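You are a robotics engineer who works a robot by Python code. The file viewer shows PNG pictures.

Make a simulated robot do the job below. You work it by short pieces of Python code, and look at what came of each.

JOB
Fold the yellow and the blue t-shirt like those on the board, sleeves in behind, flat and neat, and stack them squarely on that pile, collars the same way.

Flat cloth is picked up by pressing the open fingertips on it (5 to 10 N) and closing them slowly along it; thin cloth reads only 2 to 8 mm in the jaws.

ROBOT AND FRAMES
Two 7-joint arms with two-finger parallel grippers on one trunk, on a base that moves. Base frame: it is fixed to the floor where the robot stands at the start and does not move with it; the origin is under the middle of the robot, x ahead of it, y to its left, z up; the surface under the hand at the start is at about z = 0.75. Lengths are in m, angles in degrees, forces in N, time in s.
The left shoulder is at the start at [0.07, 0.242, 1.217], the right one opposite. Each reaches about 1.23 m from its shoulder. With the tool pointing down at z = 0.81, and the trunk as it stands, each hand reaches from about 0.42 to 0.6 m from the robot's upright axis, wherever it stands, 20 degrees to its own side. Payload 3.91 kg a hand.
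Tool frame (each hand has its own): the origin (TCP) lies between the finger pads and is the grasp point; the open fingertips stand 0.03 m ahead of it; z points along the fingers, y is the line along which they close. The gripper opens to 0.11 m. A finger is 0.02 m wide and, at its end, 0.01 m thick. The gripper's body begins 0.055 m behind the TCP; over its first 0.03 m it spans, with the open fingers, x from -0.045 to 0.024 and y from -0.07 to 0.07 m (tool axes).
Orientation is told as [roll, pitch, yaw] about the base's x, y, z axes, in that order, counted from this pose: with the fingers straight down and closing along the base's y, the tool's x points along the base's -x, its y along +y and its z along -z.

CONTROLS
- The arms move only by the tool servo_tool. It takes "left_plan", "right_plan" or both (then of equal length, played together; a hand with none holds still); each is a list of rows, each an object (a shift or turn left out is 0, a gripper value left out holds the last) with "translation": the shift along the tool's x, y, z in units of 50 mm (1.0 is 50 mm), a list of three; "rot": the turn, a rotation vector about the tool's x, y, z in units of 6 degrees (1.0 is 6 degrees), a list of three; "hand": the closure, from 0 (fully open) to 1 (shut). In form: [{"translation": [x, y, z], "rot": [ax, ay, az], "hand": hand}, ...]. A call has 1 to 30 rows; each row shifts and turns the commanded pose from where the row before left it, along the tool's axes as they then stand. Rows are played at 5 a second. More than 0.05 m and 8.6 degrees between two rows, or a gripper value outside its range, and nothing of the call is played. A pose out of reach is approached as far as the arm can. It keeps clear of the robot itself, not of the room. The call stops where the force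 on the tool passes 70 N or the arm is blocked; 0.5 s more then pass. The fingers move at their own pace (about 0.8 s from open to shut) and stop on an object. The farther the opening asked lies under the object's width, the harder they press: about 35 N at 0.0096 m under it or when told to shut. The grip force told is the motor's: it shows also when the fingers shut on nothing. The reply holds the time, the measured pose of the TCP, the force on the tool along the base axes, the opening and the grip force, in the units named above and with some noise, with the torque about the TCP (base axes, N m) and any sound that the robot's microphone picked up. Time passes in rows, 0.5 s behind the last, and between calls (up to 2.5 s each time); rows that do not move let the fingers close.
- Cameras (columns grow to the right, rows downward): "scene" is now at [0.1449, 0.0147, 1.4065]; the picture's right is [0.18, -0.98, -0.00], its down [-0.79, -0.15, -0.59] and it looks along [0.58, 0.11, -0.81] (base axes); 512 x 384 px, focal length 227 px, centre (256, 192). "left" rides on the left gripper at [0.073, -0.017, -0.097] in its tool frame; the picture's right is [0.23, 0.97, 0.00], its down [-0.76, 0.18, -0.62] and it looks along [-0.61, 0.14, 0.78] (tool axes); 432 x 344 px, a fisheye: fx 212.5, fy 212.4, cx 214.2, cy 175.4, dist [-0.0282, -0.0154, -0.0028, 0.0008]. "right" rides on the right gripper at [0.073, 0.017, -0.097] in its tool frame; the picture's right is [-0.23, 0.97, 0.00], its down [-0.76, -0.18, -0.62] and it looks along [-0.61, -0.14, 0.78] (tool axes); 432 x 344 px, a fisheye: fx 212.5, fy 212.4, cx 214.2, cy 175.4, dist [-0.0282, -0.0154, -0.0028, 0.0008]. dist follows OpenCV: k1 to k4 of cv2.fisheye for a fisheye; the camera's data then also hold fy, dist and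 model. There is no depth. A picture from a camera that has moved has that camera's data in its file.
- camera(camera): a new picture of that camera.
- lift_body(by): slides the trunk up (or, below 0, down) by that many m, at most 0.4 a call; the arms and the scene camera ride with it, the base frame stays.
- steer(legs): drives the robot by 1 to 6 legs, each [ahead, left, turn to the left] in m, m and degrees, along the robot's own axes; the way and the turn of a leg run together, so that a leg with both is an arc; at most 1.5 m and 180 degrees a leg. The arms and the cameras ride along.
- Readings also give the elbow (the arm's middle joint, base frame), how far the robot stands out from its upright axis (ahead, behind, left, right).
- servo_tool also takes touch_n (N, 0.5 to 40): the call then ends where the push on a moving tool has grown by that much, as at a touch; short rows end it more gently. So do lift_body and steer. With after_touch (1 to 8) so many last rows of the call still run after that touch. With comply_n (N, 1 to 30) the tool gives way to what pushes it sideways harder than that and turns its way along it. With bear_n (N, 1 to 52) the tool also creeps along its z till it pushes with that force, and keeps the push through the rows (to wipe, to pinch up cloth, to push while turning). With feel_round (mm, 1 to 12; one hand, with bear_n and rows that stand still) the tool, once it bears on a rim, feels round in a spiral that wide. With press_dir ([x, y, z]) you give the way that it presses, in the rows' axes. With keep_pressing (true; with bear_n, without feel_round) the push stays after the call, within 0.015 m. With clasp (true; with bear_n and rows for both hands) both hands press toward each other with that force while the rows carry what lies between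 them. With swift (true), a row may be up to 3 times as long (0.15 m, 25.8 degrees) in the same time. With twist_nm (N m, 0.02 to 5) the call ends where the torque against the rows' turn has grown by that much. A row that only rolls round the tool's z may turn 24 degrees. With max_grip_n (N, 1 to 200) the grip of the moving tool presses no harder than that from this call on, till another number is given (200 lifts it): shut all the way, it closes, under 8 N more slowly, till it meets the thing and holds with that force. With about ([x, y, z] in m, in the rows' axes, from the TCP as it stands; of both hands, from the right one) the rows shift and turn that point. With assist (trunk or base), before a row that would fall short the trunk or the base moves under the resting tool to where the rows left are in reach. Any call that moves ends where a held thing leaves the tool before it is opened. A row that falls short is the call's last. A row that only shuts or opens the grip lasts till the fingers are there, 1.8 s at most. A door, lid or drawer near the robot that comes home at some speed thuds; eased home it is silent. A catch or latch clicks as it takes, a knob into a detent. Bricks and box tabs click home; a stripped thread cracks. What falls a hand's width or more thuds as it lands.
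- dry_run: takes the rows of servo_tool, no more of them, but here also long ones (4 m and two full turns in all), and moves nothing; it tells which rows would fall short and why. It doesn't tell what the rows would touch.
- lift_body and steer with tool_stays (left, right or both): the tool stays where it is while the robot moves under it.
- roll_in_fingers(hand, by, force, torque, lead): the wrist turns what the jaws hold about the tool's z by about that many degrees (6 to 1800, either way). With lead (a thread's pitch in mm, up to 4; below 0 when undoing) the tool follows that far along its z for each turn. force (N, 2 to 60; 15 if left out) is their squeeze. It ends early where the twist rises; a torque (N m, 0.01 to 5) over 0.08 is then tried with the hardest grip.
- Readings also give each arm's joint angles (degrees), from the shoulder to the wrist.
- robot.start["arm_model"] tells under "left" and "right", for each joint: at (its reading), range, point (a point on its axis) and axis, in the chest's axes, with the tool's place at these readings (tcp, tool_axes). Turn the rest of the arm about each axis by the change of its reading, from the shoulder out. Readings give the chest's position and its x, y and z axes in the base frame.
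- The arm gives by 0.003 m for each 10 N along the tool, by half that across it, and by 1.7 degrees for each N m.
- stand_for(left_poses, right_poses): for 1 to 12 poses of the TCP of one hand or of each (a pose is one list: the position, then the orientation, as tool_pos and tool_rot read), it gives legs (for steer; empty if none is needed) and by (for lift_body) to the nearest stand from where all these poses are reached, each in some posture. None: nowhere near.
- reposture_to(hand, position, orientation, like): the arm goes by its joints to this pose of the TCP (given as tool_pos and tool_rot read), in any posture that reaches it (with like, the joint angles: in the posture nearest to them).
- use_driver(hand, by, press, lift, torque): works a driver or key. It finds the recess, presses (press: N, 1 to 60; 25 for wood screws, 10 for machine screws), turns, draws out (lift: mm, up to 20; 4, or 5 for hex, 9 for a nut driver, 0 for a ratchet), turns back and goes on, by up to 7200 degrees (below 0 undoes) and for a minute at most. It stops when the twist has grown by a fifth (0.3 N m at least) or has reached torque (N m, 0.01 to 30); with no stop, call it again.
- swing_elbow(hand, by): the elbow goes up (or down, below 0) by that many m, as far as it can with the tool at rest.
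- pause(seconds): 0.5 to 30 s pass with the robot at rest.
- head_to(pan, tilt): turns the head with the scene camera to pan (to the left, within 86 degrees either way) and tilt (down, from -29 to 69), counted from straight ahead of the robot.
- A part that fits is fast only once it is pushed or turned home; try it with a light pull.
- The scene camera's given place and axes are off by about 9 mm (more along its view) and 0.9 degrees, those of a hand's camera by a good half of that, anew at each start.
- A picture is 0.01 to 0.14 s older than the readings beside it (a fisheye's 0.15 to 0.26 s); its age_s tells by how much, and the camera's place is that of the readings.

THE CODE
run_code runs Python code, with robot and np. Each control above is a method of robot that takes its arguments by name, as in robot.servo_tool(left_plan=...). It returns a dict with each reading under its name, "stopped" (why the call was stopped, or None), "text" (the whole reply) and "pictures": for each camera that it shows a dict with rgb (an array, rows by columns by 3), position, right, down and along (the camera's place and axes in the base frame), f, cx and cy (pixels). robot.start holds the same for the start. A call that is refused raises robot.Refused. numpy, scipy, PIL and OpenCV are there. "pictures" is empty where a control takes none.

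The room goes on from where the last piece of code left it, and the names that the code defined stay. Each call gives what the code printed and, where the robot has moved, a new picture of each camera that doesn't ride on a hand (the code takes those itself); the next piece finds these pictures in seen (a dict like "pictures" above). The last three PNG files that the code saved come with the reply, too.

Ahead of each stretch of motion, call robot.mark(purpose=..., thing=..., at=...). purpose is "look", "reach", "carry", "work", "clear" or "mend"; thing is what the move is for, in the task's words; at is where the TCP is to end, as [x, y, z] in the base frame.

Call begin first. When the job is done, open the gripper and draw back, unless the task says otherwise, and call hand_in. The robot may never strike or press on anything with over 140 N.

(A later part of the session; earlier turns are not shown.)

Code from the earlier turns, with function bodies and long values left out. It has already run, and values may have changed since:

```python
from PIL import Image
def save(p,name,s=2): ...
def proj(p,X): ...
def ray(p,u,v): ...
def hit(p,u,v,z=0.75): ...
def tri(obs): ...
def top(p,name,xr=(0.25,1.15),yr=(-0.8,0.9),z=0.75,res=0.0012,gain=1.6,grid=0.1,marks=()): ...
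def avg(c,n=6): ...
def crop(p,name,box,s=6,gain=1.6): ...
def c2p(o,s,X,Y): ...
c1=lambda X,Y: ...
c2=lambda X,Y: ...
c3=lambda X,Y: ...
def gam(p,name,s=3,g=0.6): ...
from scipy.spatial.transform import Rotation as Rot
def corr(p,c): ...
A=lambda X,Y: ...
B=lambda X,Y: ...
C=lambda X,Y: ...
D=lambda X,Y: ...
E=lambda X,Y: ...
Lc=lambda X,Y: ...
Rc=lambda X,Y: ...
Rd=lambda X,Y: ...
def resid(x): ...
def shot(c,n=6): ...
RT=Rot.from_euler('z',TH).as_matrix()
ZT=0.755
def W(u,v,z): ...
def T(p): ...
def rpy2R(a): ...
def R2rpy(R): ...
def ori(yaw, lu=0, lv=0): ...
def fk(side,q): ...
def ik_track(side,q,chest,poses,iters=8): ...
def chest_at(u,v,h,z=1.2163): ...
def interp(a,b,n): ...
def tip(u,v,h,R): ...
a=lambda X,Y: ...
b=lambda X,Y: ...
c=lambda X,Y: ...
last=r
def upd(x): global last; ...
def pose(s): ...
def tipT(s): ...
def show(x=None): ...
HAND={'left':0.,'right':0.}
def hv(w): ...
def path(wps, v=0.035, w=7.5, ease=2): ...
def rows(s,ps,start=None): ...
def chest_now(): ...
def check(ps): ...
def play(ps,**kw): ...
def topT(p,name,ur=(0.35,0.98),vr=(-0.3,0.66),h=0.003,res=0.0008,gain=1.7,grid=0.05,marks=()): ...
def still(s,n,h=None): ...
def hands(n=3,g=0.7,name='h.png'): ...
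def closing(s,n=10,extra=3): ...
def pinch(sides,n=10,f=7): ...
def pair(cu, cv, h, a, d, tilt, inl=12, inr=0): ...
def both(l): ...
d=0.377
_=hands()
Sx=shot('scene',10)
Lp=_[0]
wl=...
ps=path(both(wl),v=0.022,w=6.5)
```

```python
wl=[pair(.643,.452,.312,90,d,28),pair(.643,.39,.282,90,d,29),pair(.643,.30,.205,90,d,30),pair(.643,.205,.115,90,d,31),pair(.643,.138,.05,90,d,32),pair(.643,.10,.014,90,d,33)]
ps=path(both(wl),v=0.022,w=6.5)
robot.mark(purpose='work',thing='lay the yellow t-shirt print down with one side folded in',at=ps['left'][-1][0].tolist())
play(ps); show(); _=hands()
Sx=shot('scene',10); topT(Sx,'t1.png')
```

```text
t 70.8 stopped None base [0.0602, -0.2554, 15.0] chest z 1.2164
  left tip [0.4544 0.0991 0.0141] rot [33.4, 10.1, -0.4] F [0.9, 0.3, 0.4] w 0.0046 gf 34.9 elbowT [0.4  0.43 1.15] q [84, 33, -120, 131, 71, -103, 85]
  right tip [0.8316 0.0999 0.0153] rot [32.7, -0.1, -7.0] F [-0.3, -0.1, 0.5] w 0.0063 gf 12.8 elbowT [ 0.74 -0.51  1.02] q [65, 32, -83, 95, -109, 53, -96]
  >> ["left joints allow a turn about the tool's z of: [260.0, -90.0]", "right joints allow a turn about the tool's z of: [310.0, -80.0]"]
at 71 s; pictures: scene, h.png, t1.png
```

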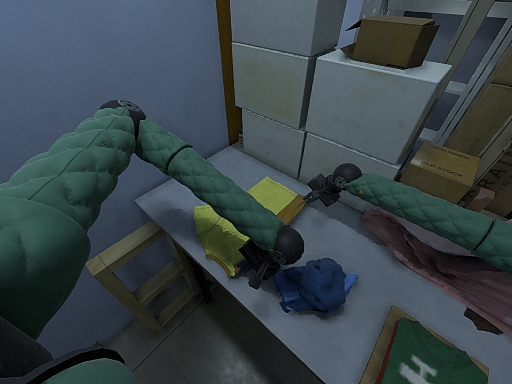

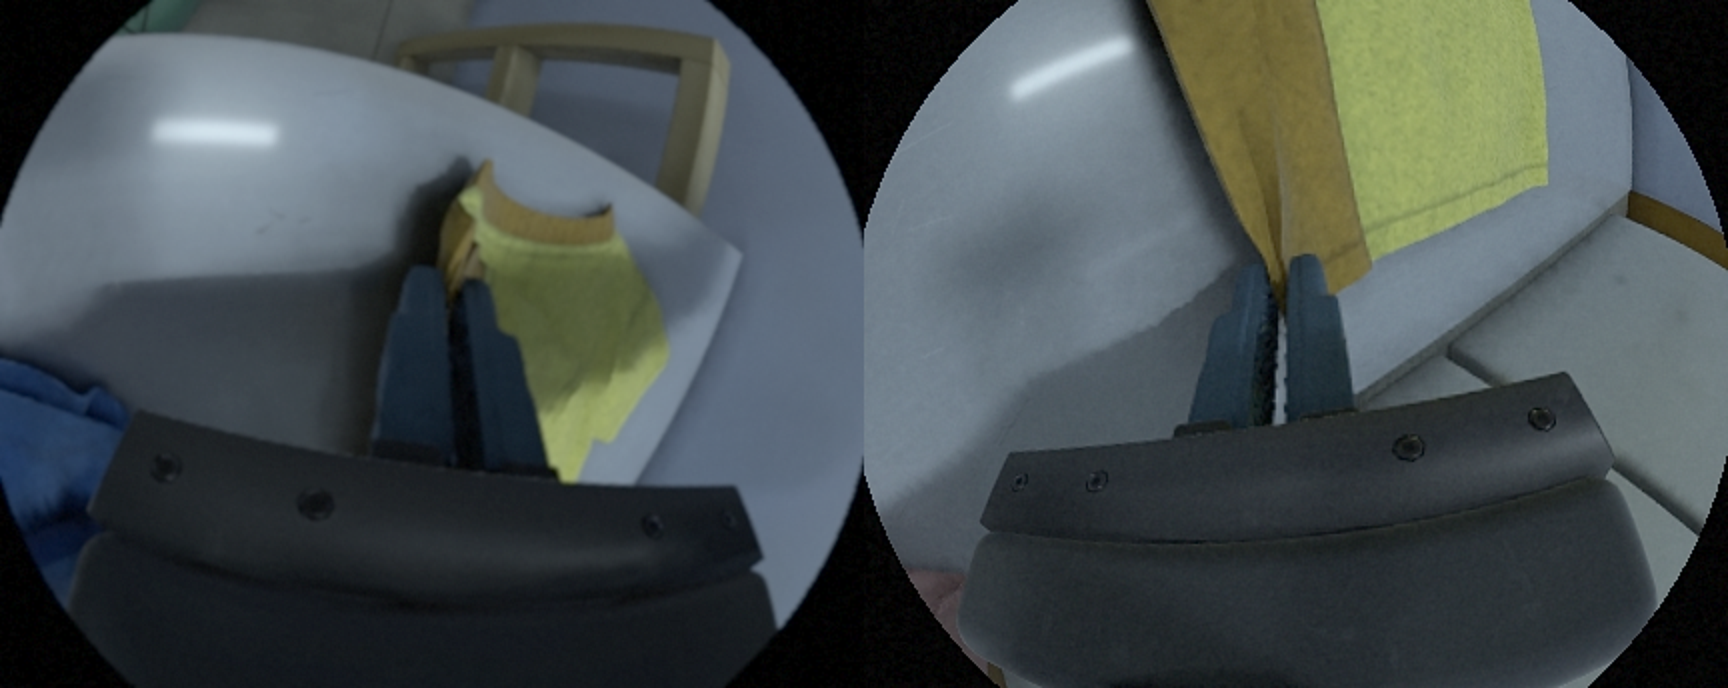

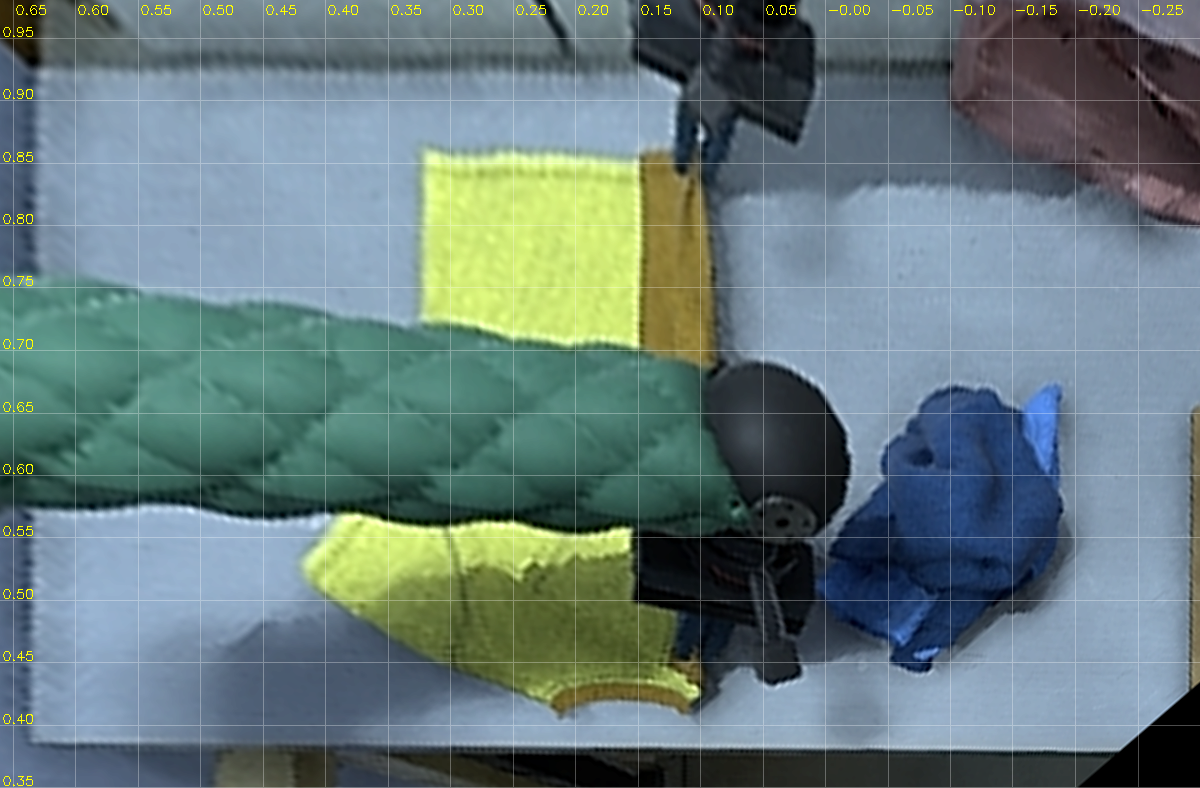

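```python
def back(s,dist,h=None,up=0):
    p,R=pose(s); return (p-R[:,2]*dist+[0,0,up],R,HAND[s] if h is None else h)
robot.mark(purpose='clear',thing='the first fold of the yellow t-shirt',at=back('left',0.05)[0].tolist())
o=hv(0.026)
upd(robot.servo_tool(left_plan=still('left',1,o),right_plan=still('right',1,o))); HAND.update(left=o,right=o); show()
o=hv(0.042)
ps=path({'left':[back('left',0.04),(*tip(.48,.12,.10,ori(0,6,-22)),o),(*tip(.525,.32,.10,ori(0,0,-5)),o),(*tip(.535,.378,.05,ori(0)),o)],
         'right':[back('right',0.04),(*tip(.831,.11,.10,ori(0,0,-22)),o),(*tip(.831,.25,.10,ori(0,0,-5)),o),(*tip(.831,.295,.05,ori(0)),o)]},v=[0.02,0.03,0.04,0.03])
check(ps)
robot.mark(purpose='reach',thing='the other sleeve and hem corner of the yellow t-shirt',at=W(0.535,0.378,0.785).tolist())
play(ps); show(); Lp,Rp=hands()
Sx=shot('scene',10); topT(Sx,'t1.png')
a=topT(Lp,None,(0.38,0.92),(0.03,0.48),res=0.0007); b=topT(Rp,None,(0.38,0.92),(0.03,0.48),res=0.0007); Image.fromarray(np.hstack([a,b])).save('t2.png')
```

```text
t 76.0 stopped None base [0.0602, -0.2554, 15.0] chest z 1.2165
  left tip [0.4544 0.0989 0.0139] rot [33.3, 10.1, -0.4] F [0.2, 0.2, 0.5] w 0.0257 gf 0.0 elbowT [0.4  0.43 1.15] q [84, 33, -120, 131, 71, -103, 85]
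  right tip [0.8319 0.0997 0.0157] rot [32.7, -0.1, -7.0] F [0.1, -0.4, 0.5] w 0.0264 gf 0.1 elbowT [ 0.74 -0.51  1.02] q [65, 32, -83, 95, -109, 53, -96]
  >> ["left joints allow a turn about the tool's z of: [260.0, -90.0]", "right joints allow a turn about the tool's z of: [310.0, -80.0]"]
left 15 rows; elbow min [0.1  0.42 1.15] max [0.41 0.55 1.22] q [  90.   68. -113.  114.   81.  -70.   26.] err 0.0001
right 15 rows; elbow min [ 0.7  -0.53  1.02] max [ 0.77 -0.18  1.11] q [  77.   -3.  -91.   53. -100.   82. -101.] err 0.0002
every row is in reach
t 80.1 stopped None base [0.0602, -0.2554, 15.0] chest z 1.2193
  left tip [0.5357 0.3778 0.0518] rot [0.3, -0.1, -7.1] F [-0.1, -0.1, 0.0] w 0.0416 gf 0.1 elbowT [0.1  0.55 1.21] q [92, 68, -114, 116, 80, -70, 27]
  right tip [0.8309 0.296  0.051 ] rot [0.2, 0.1, -6.9] F [0.3, -0.2, -0.1] w 0.0422 gf 0.2 elbowT [ 0.71 -0.2   1.1 ] q [78, -2, -91, 57, -100, 82, -99]
  >> ["left joints allow a turn about the tool's z of: [200.0, -140.0]", "right joints allow a turn about the tool's z of: [280.0, -70.0]"]
at 80 s; pictures: scene, h.png, t1.png, t2.png
```

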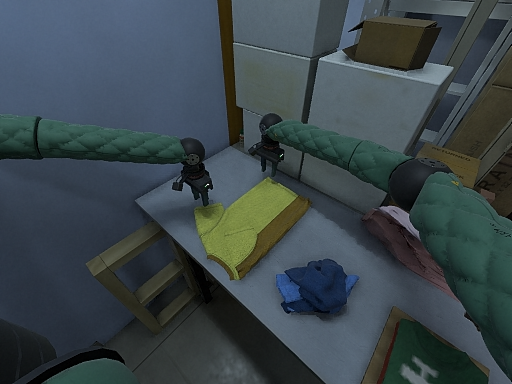

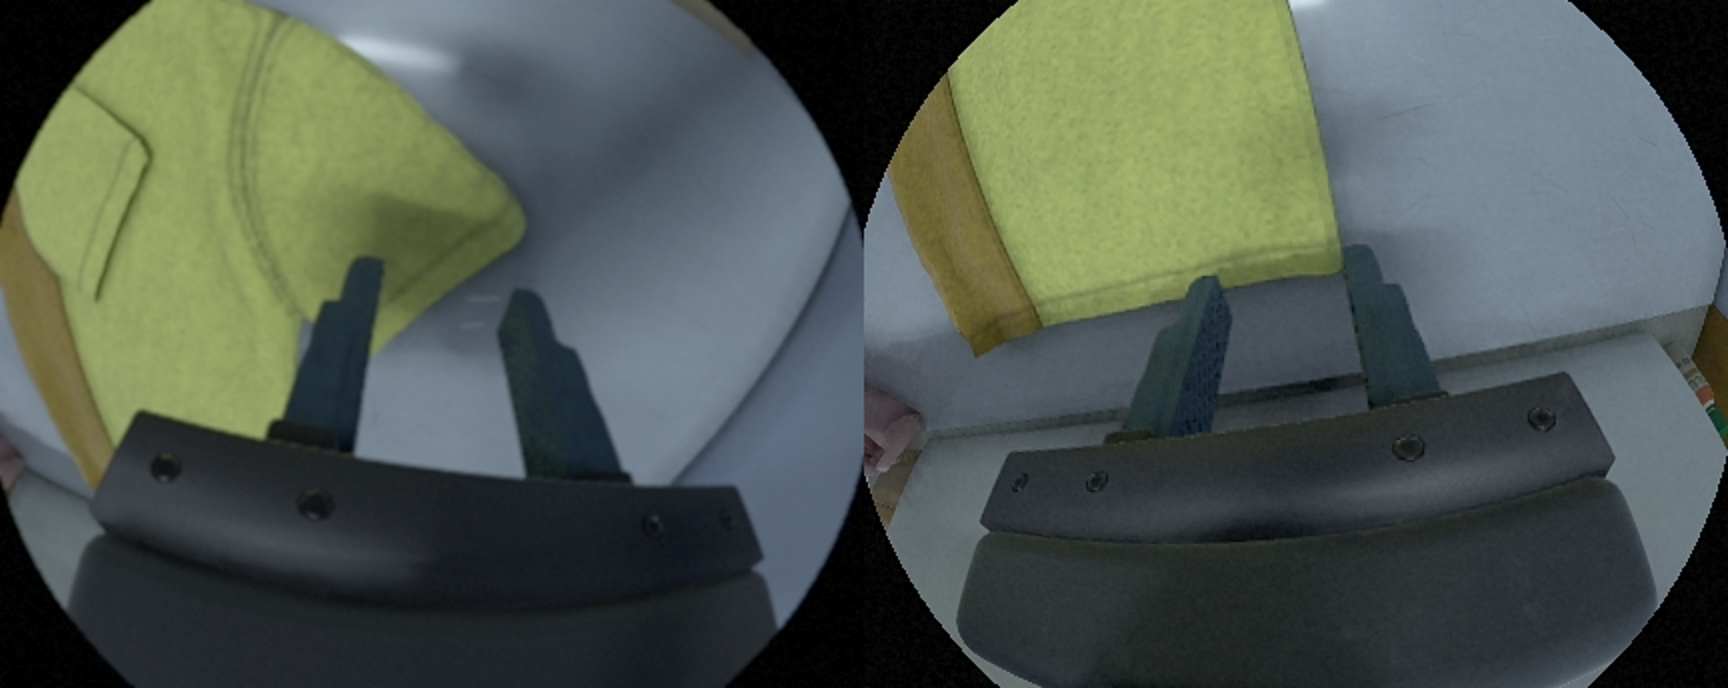

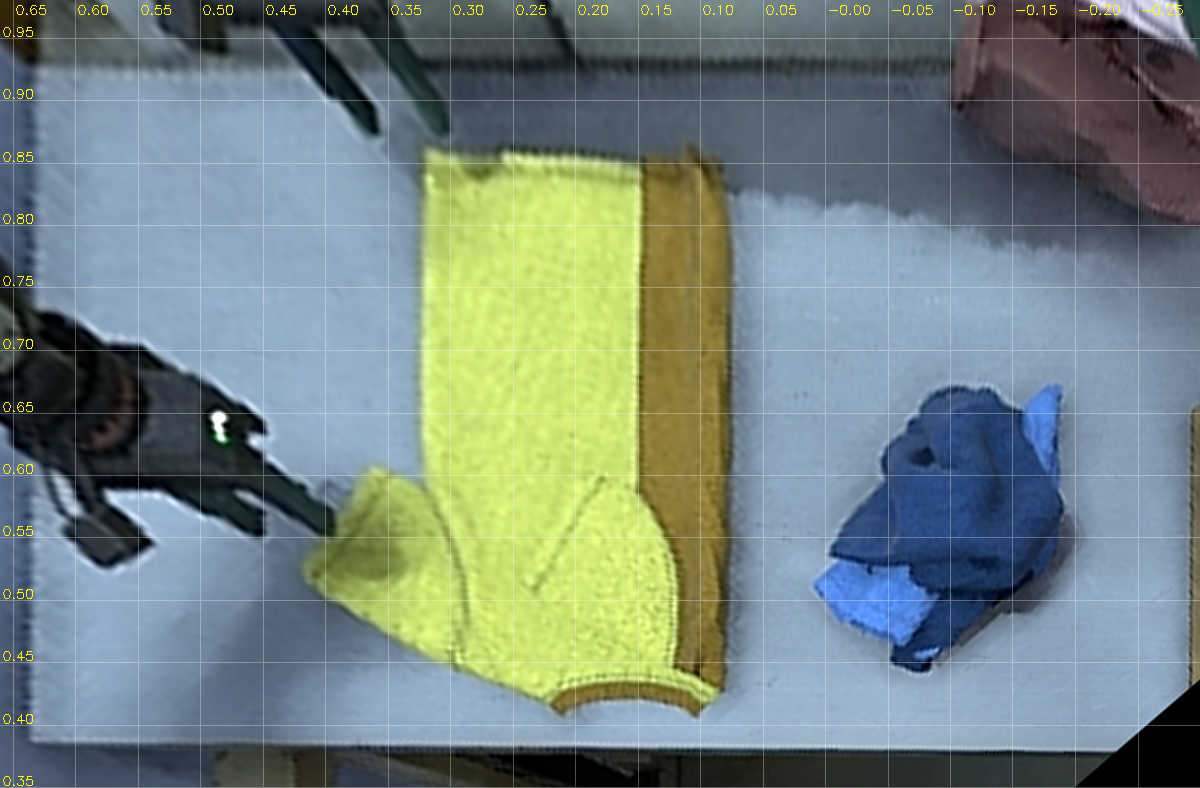

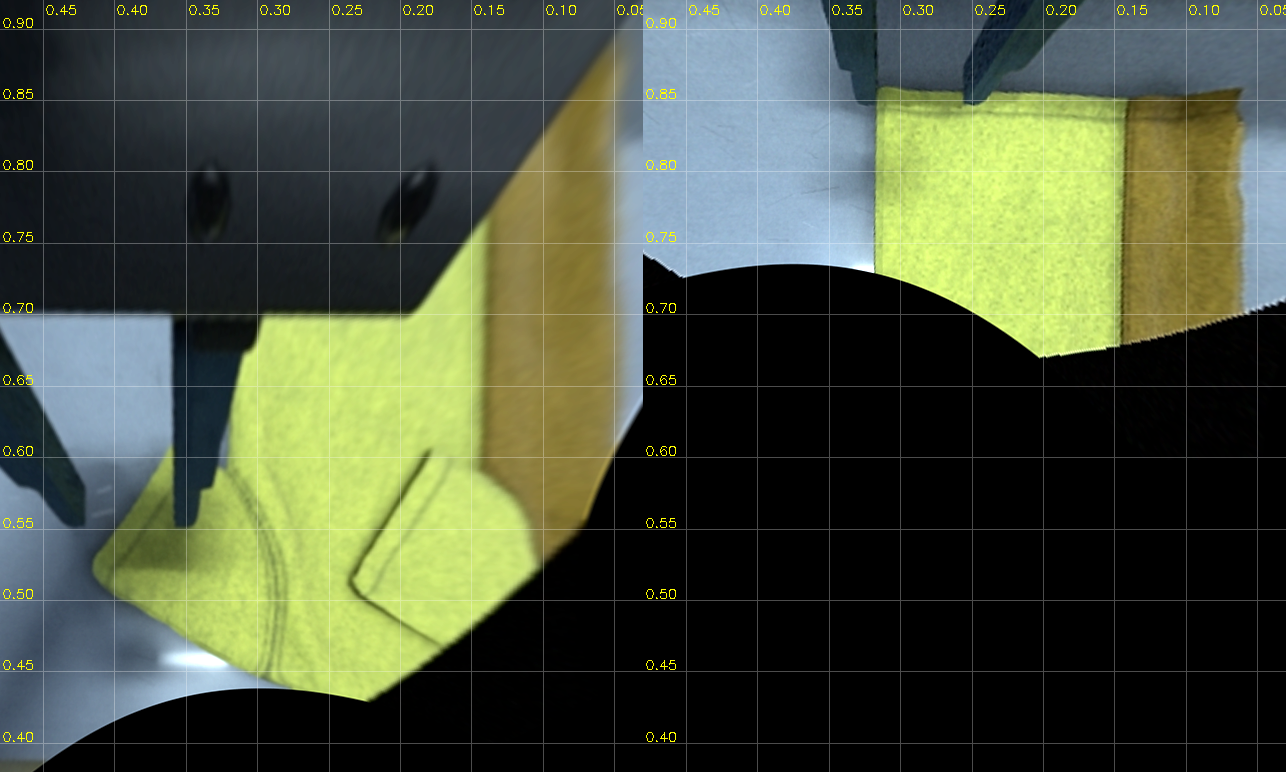

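```python
def closing(s,step=0.009):
    w=0.11*(1-HAND[s]); n=max(1,int(round((w-0.016)/step)))
    return [{'translation':[0,0,0],'rot':[0,0,0],'hand':hv(x)} for x in list(np.linspace(w,0.016,n+1)[1:])+[0,0]]
def press(sides,f=7,n=7):
    for k in range(3):
        upd(robot.servo_tool(**{s+'_plan':still(s,n if k==0 else 4) for s in sides},bear_n=f))
        if all(last[s+'_force'][2]>f-2.5 for s in sides): break
    show()
def pinch(sides,f=7):
    pl={s:closing(s) for s in sides}; n=max(len(x) for x in pl.values())
    x=upd(robot.servo_tool(**{s+'_plan':still(s,n-len(pl[s]))+pl[s] for s in sides},bear_n=f))
    for s in sides: HAND[s]=1.
    show(); return x
play(path({'left':[tip(.531,.383,.005,ori(0))],'right':[tip(.836,.295,.005,ori(0))]},v=0.018,ease=1))
press(['left','right']); hands(name='h0.png')
robot.mark(purpose='work',thing='pinch the sleeve and hem corner of the yellow t-shirt',at=pose('left')[0].tolist())
pinch(['left','right']); Lp,Rp=hands()
Sx=shot('scene',10); topT(Sx,'t1.png')
```

```text
t 83.9 stopped None base [0.0601, -0.2554, 15.0] chest z 1.2154
  left tip [ 0.5309  0.3829 -0.0026] rot [0.1, -0.1, -7.2] F [-0.5, -0.9, 8.1] w 0.0416 gf 0.1 elbowT [0.11 0.55 1.2 ] q [89, 67, -116, 113, 78, -65, 27]
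  right tip [ 0.8364  0.2943 -0.0022] rot [-0.2, 0.1, -7.0] F [0.2, 0.4, 7.6] w 0.0422 gf 0.1 elbowT [ 0.7  -0.19  1.08] q [75, -3, -92, 52, -101, 80, -101]
  >> ["left joints allow a turn about the tool's z of: [200.0, -140.0]", "right joints allow a turn about the tool's z of: [280.0, -70.0]"]
t 90.5 stopped None base [0.0602, -0.2554, 15.0] chest z 1.2154
  left tip [ 0.5311  0.3833 -0.0025] rot [-0.1, -0.2, -6.8] F [0.4, -0.3, 7.0] w 0.003 gf 34.0 elbowT [0.11 0.55 1.2 ] q [89, 67, -116, 113, 78, -65, 27]
  right tip [ 0.8367  0.2943 -0.002 ] rot [-0.3, -0.1, -7.1] F [0.6, 0.3, 6.9] w 0.0066 gf 4.3 elbowT [ 0.7  -0.19  1.08] q [75, -3, -92, 52, -102, 80, -101]
  >> ["left joints allow a turn about the tool's z of: [200.0, -140.0]", "right joints allow a turn about the tool's z of: [280.0, -70.0]"]
at 91 s; pictures: scene, h0.png, h.png, t1.png
```

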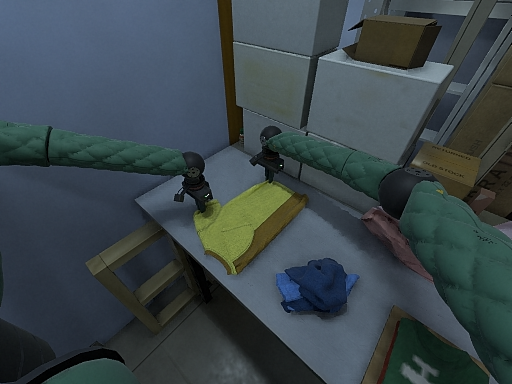

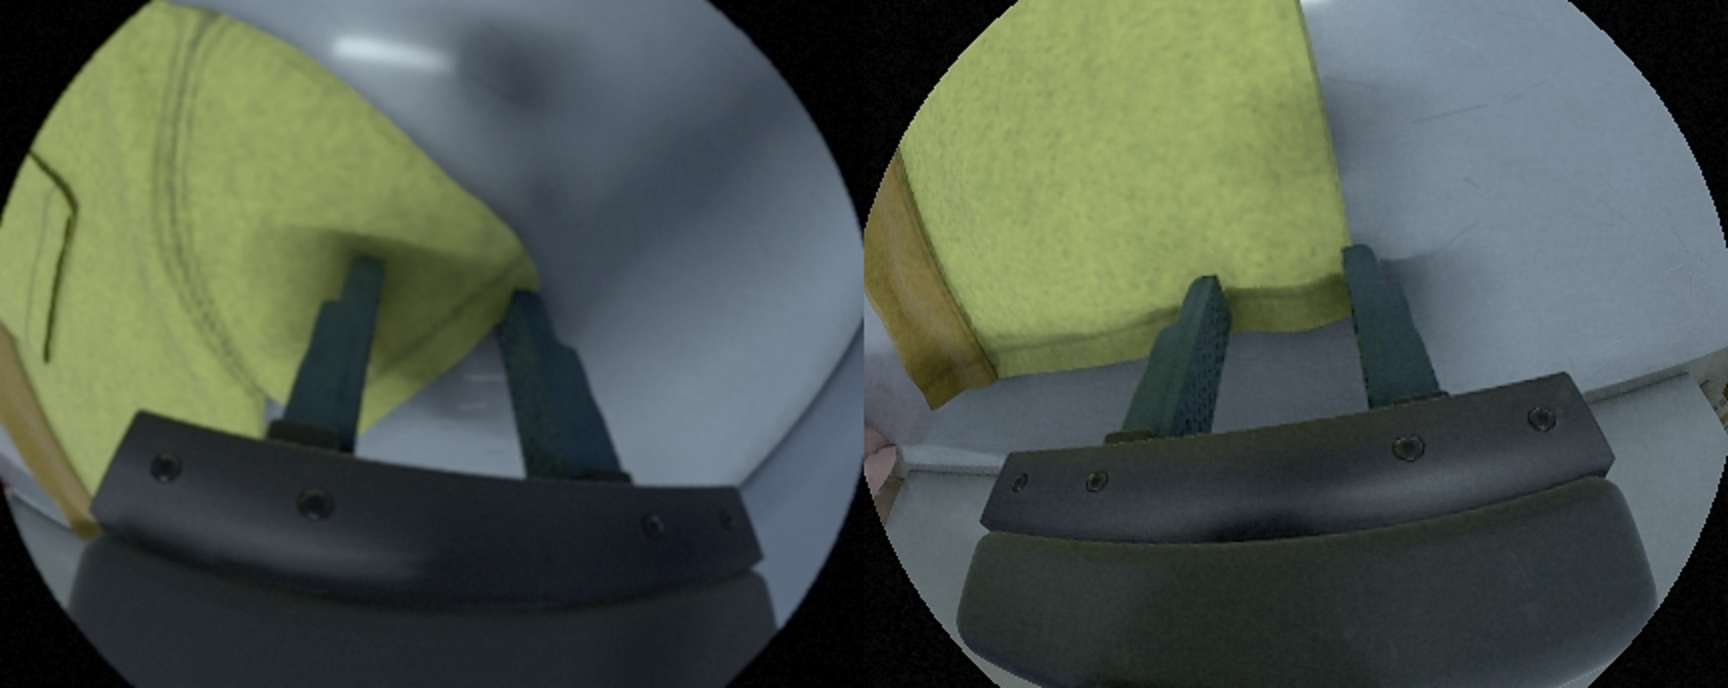

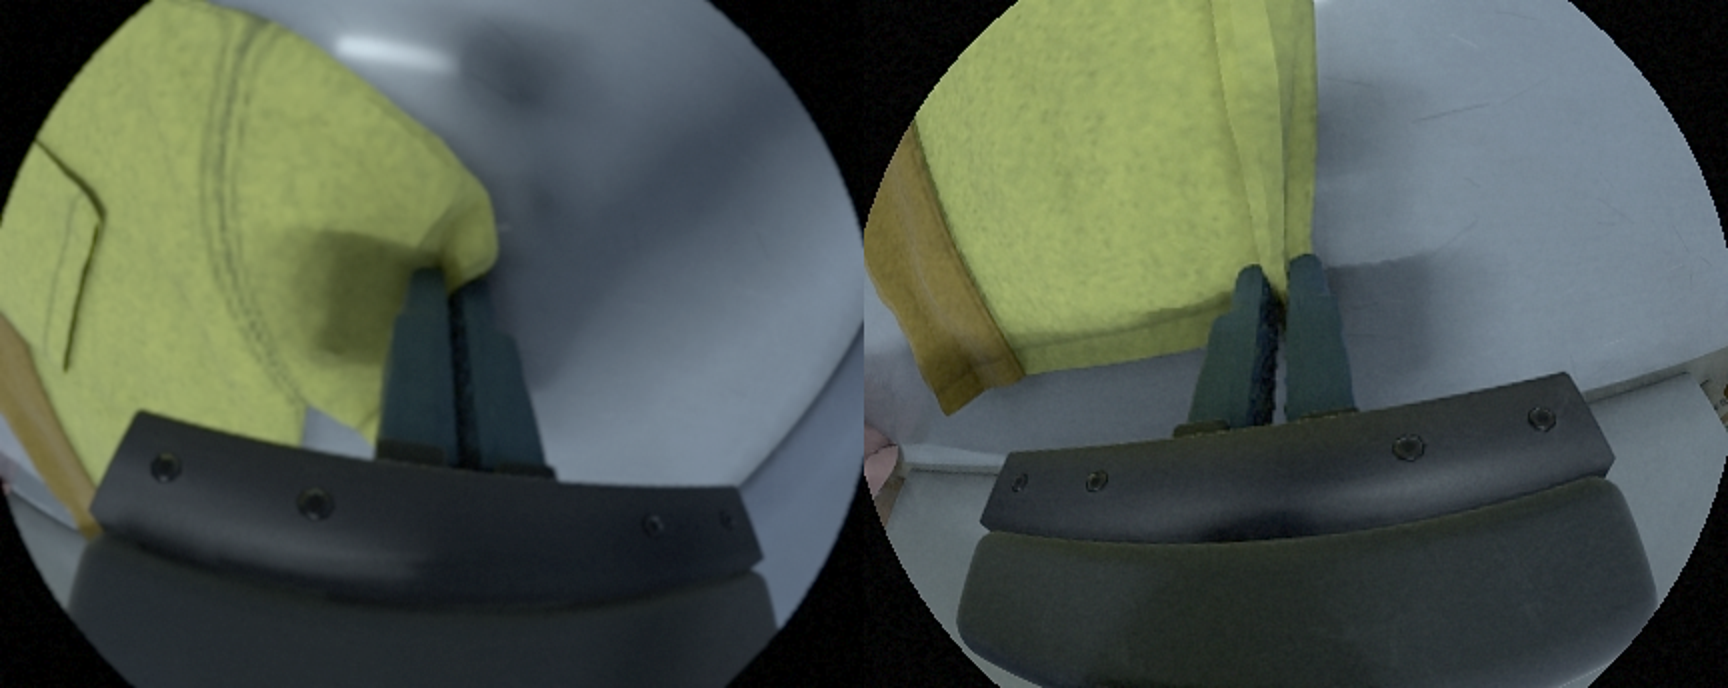

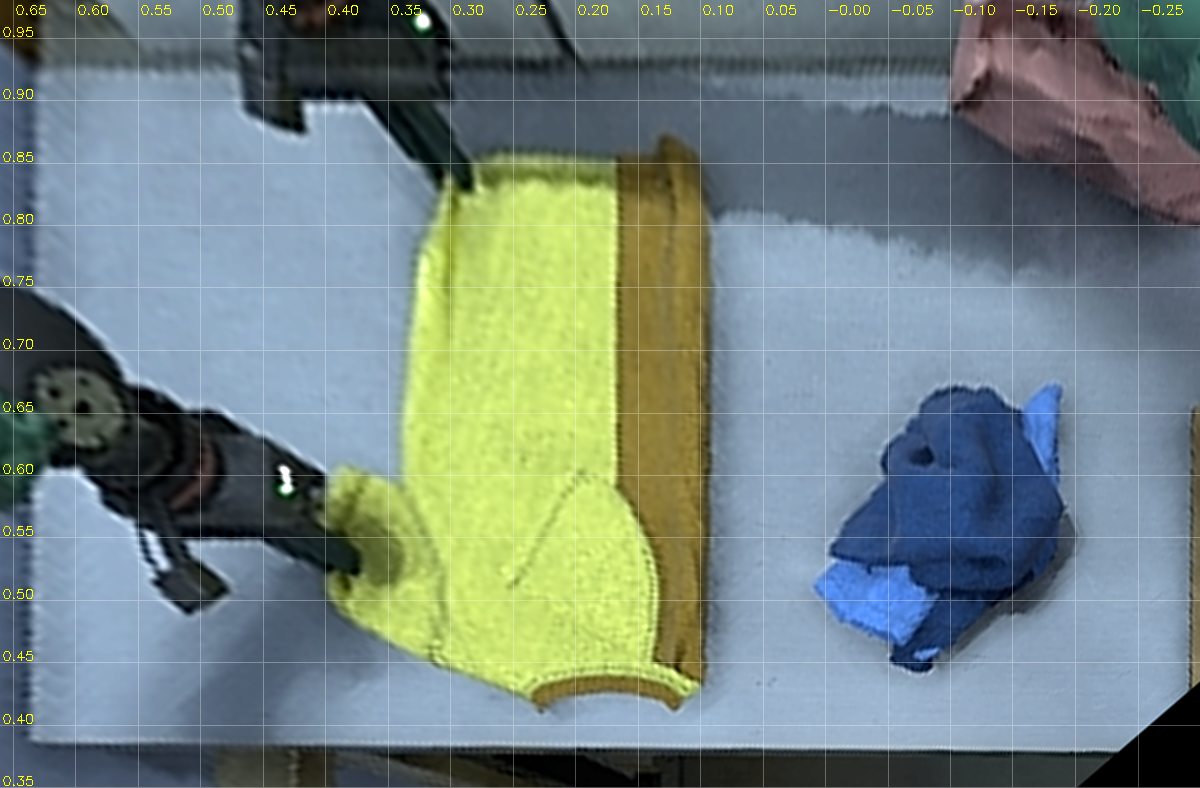

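```python
Lw=[];Rw=[]
for ph in (30,60,90,120,150,180):
    c_,s_=np.cos(np.radians(ph)),np.sin(np.radians(ph)); t=-38*ph/180
    Lw.append(tip(.531,.27+.113*c_,.094*s_+.018*ph/180,ori(0,0,t)))
    Rw.append(tip(.836,.2695+.0245*c_,.028*s_+.013*ph/180,ori(0,0,t)))
ps=path({'left':Lw,'right':Rw},v=0.022); check(ps)
robot.mark(purpose='work',thing='fold the second side and sleeve of the yellow t-shirt onto its back',at=ps['left'][-1][0].tolist())
play(ps); show(); Lp,Rp=hands()
Sx=shot('scene',10); topT(Sx,'t1.png')
```

```text
left 18 rows; elbow min [0.11 0.44 1.17] max [0.38 0.55 1.23] q [  87.   35. -122.  126.   57. -102.   76.] err 0.0001
right 18 rows; elbow min [ 0.69 -0.38  1.  ] max [ 0.74 -0.18  1.07] q [  65.   17.  -82.   78. -106.   47. -101.] err 0.0002
every row is in reach
t 95.2 stopped None base [0.0602, -0.2554, 15.0] chest z 1.2157
  left tip [0.5298 0.1568 0.0155] rot [38.0, 0.4, -7.1] F [0.4, 0.0, 0.8] w 0.003 gf 34.3 elbowT [0.38 0.44 1.17] q [87, 35, -122, 127, 57, -103, 77]
  right tip [0.835  0.2445 0.0088] rot [38.1, 0.0, -7.1] F [0.3, -0.2, 0.7] w 0.0033 gf 35.1 elbowT [ 0.74 -0.39  1.  ] q [65, 18, -83, 80, -108, 47, -98]
  >> ["left joints allow a turn about the tool's z of: [260.0, -100.0]", "right joints allow a turn about the tool's z of: [300.0, -70.0]"]
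at 95 s; pictures: scene, h.png, t1.png
```

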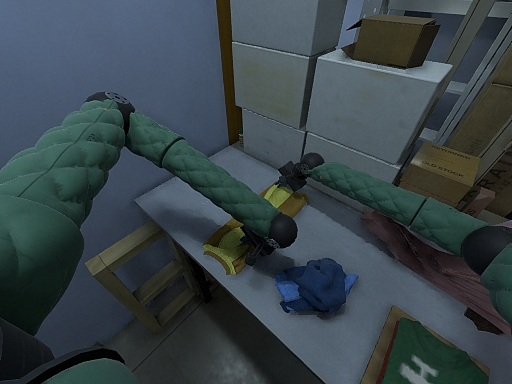

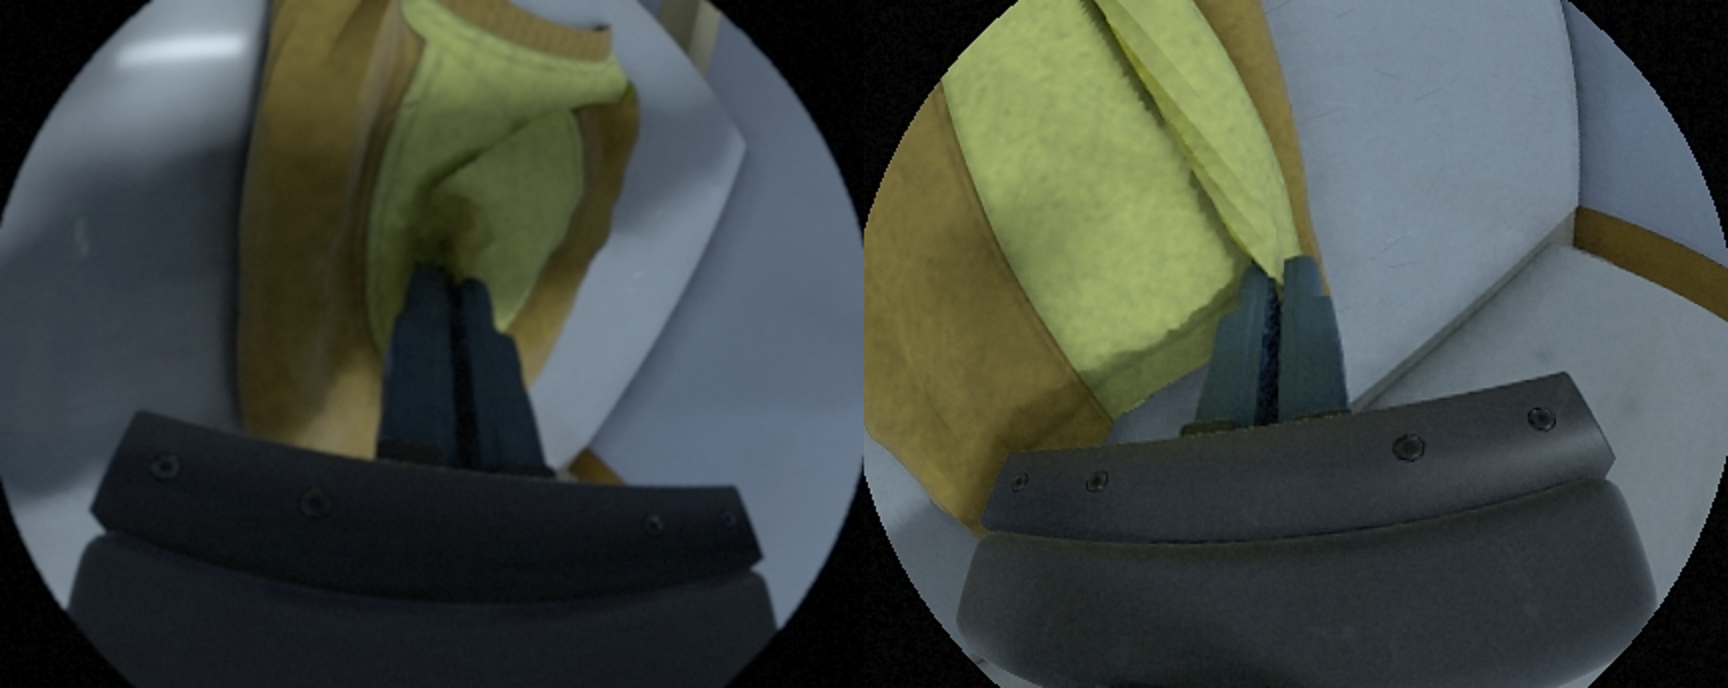

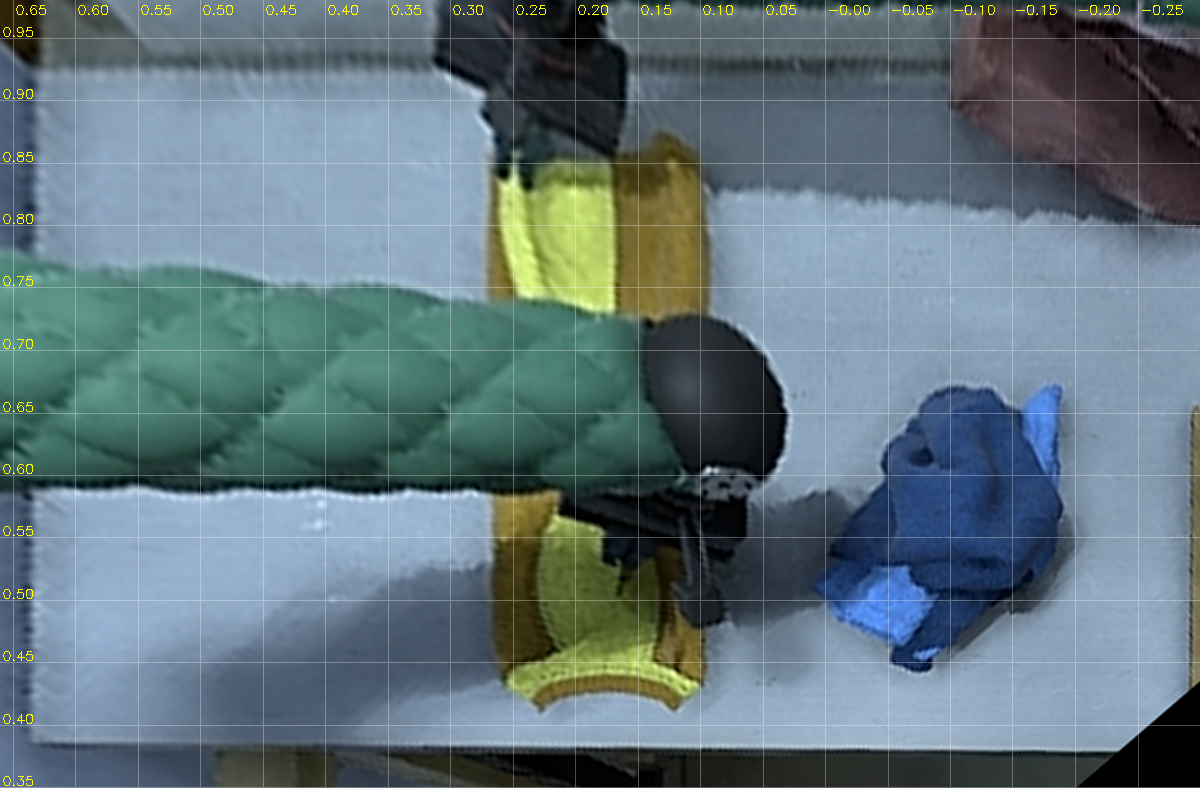

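```python
o=hv(0.022); Rt_=ori(0,0,-38)
robot.mark(purpose='clear',thing='the second fold of the yellow t-shirt',at=tip(.836,.15,.10,Rt_)[0].tolist())
ps={'left':[(*tip(.531,.157,.021,Rt_),o)]*2,'right':[(*tip(.836,.244,.017,Rt_),o)]*2}
play(ps); show()
ps=path({'left':[tip(.531,.135,.03,Rt_),tip(.531,.105,.055,Rt_),tip(.54,.09,.12,ori(0,0,-28))],
         'right':[tip(.836,.22,.021,Rt_),tip(.836,.19,.04,Rt_),tip(.826,.15,.11,ori(0,0,-28))]},v=[0.01,0.015,0.03])
play(ps); show(); Lp,Rp=hands()
Sx=shot('scene',10); topT(Sx,'t1.png')
a=topT(Lp,None,(0.38,0.92),(0.0,0.40),h=0.01,res=0.0007); b=topT(Rp,None,(0.38,0.92),(0.0,0.40),h=0.01,res=0.0007); Image.fromarray(np.hstack([a,b])).save('t2.png')
```

```text
t 96.9 stopped None base [0.0602, -0.2554, 15.0] chest z 1.2157
  left tip [0.5306 0.1575 0.0208] rot [37.9, -0.3, -7.1] F [0.2, -0.1, 0.8] w 0.0221 gf 0.0 elbowT [0.38 0.44 1.17] q [87, 36, -122, 128, 57, -103, 77]
  right tip [0.8365 0.244  0.0172] rot [38.1, 0.1, -7.1] F [0.2, -0.4, 0.4] w 0.0224 gf 0.1 elbowT [ 0.74 -0.39  1.01] q [66, 18, -83, 81, -108, 48, -98]
  >> ["left joints allow a turn about the tool's z of: [260.0, -100.0]", "right joints allow a turn about the tool's z of: [300.0, -70.0]"]
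t 100.0 stopped None base [0.0602, -0.2554, 15.0] chest z 1.2163
  left tip [0.5405 0.0895 0.1201] rot [28.2, 0.2, -7.0] F [0.6, 0.3, 0.7] w 0.0221 gf 0.2 elbowT [0.39 0.43 1.24] q [94, 34, -114, 132, 72, -100, 78]
  right tip [0.8257 0.1505 0.1105] rot [28.3, 0.1, -6.7] F [-0.2, -0.1, 0.0] w 0.0224 gf 0.1 elbowT [ 0.77 -0.46  1.07] q [73, 26, -83, 94, -105, 62, -92]
  >> ["left joints allow a turn about the tool's z of: [250.0, -100.0]", "right joints allow a turn about the tool's z of: [300.0, -80.0]"]
at 100 s; pictures: scene, h.png, t1.png, t2.png
```

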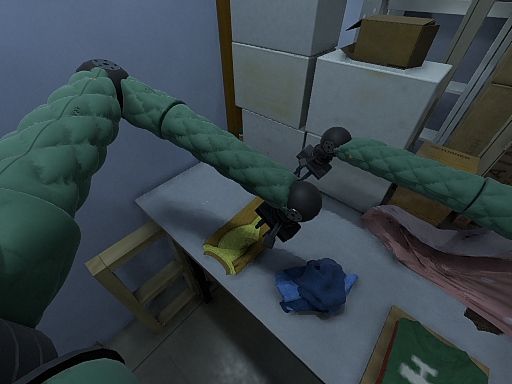

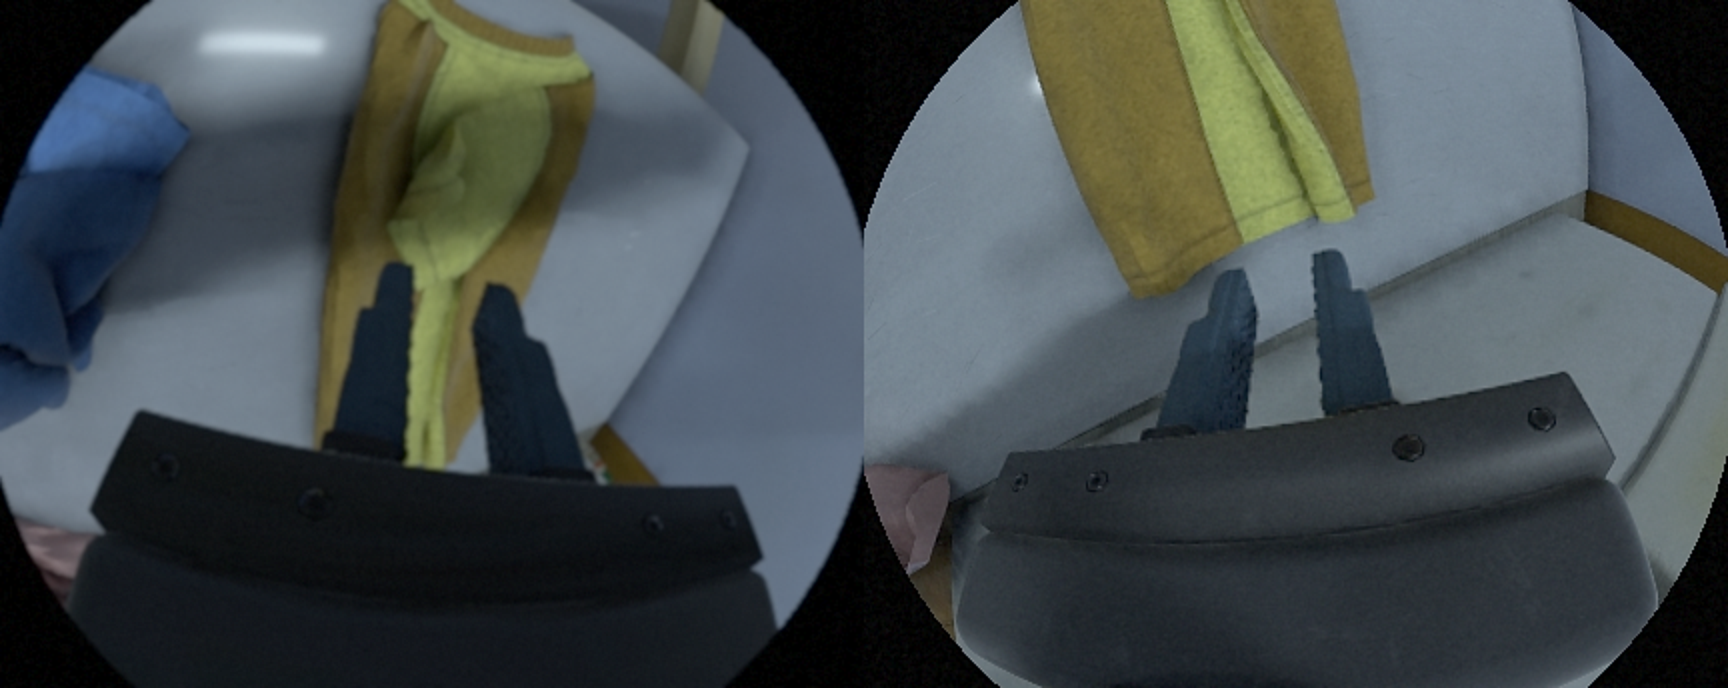

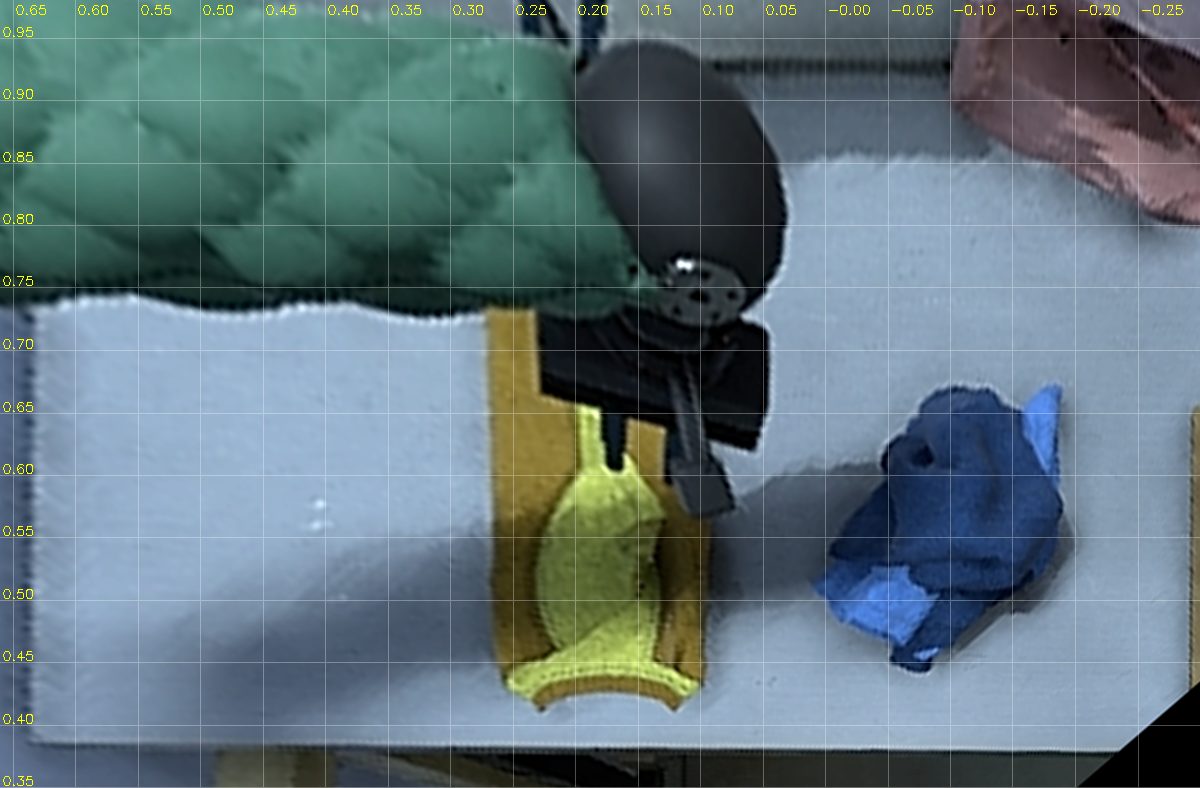

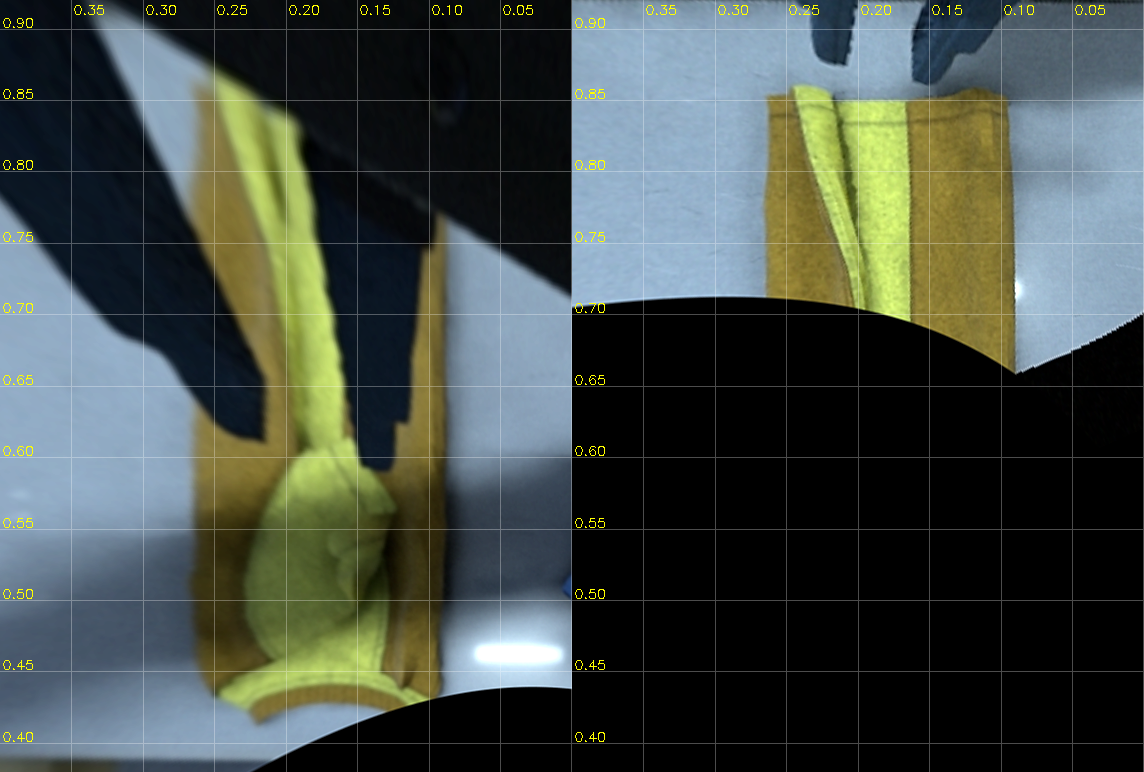

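```python
Lp=shot('left',10); Rp=shot('right',10); Sx=shot('scene',16)
crop(Lp,'c1.png',(150,0,320,180),6,2.0); crop(Rp,'c2.png',(70,0,280,170),5,1.7); crop(Sx,'c3.png',(195,190,300,285),10,2.0)
```

```text
at 100 s; pictures: c1.png, c2.png, c3.png
```

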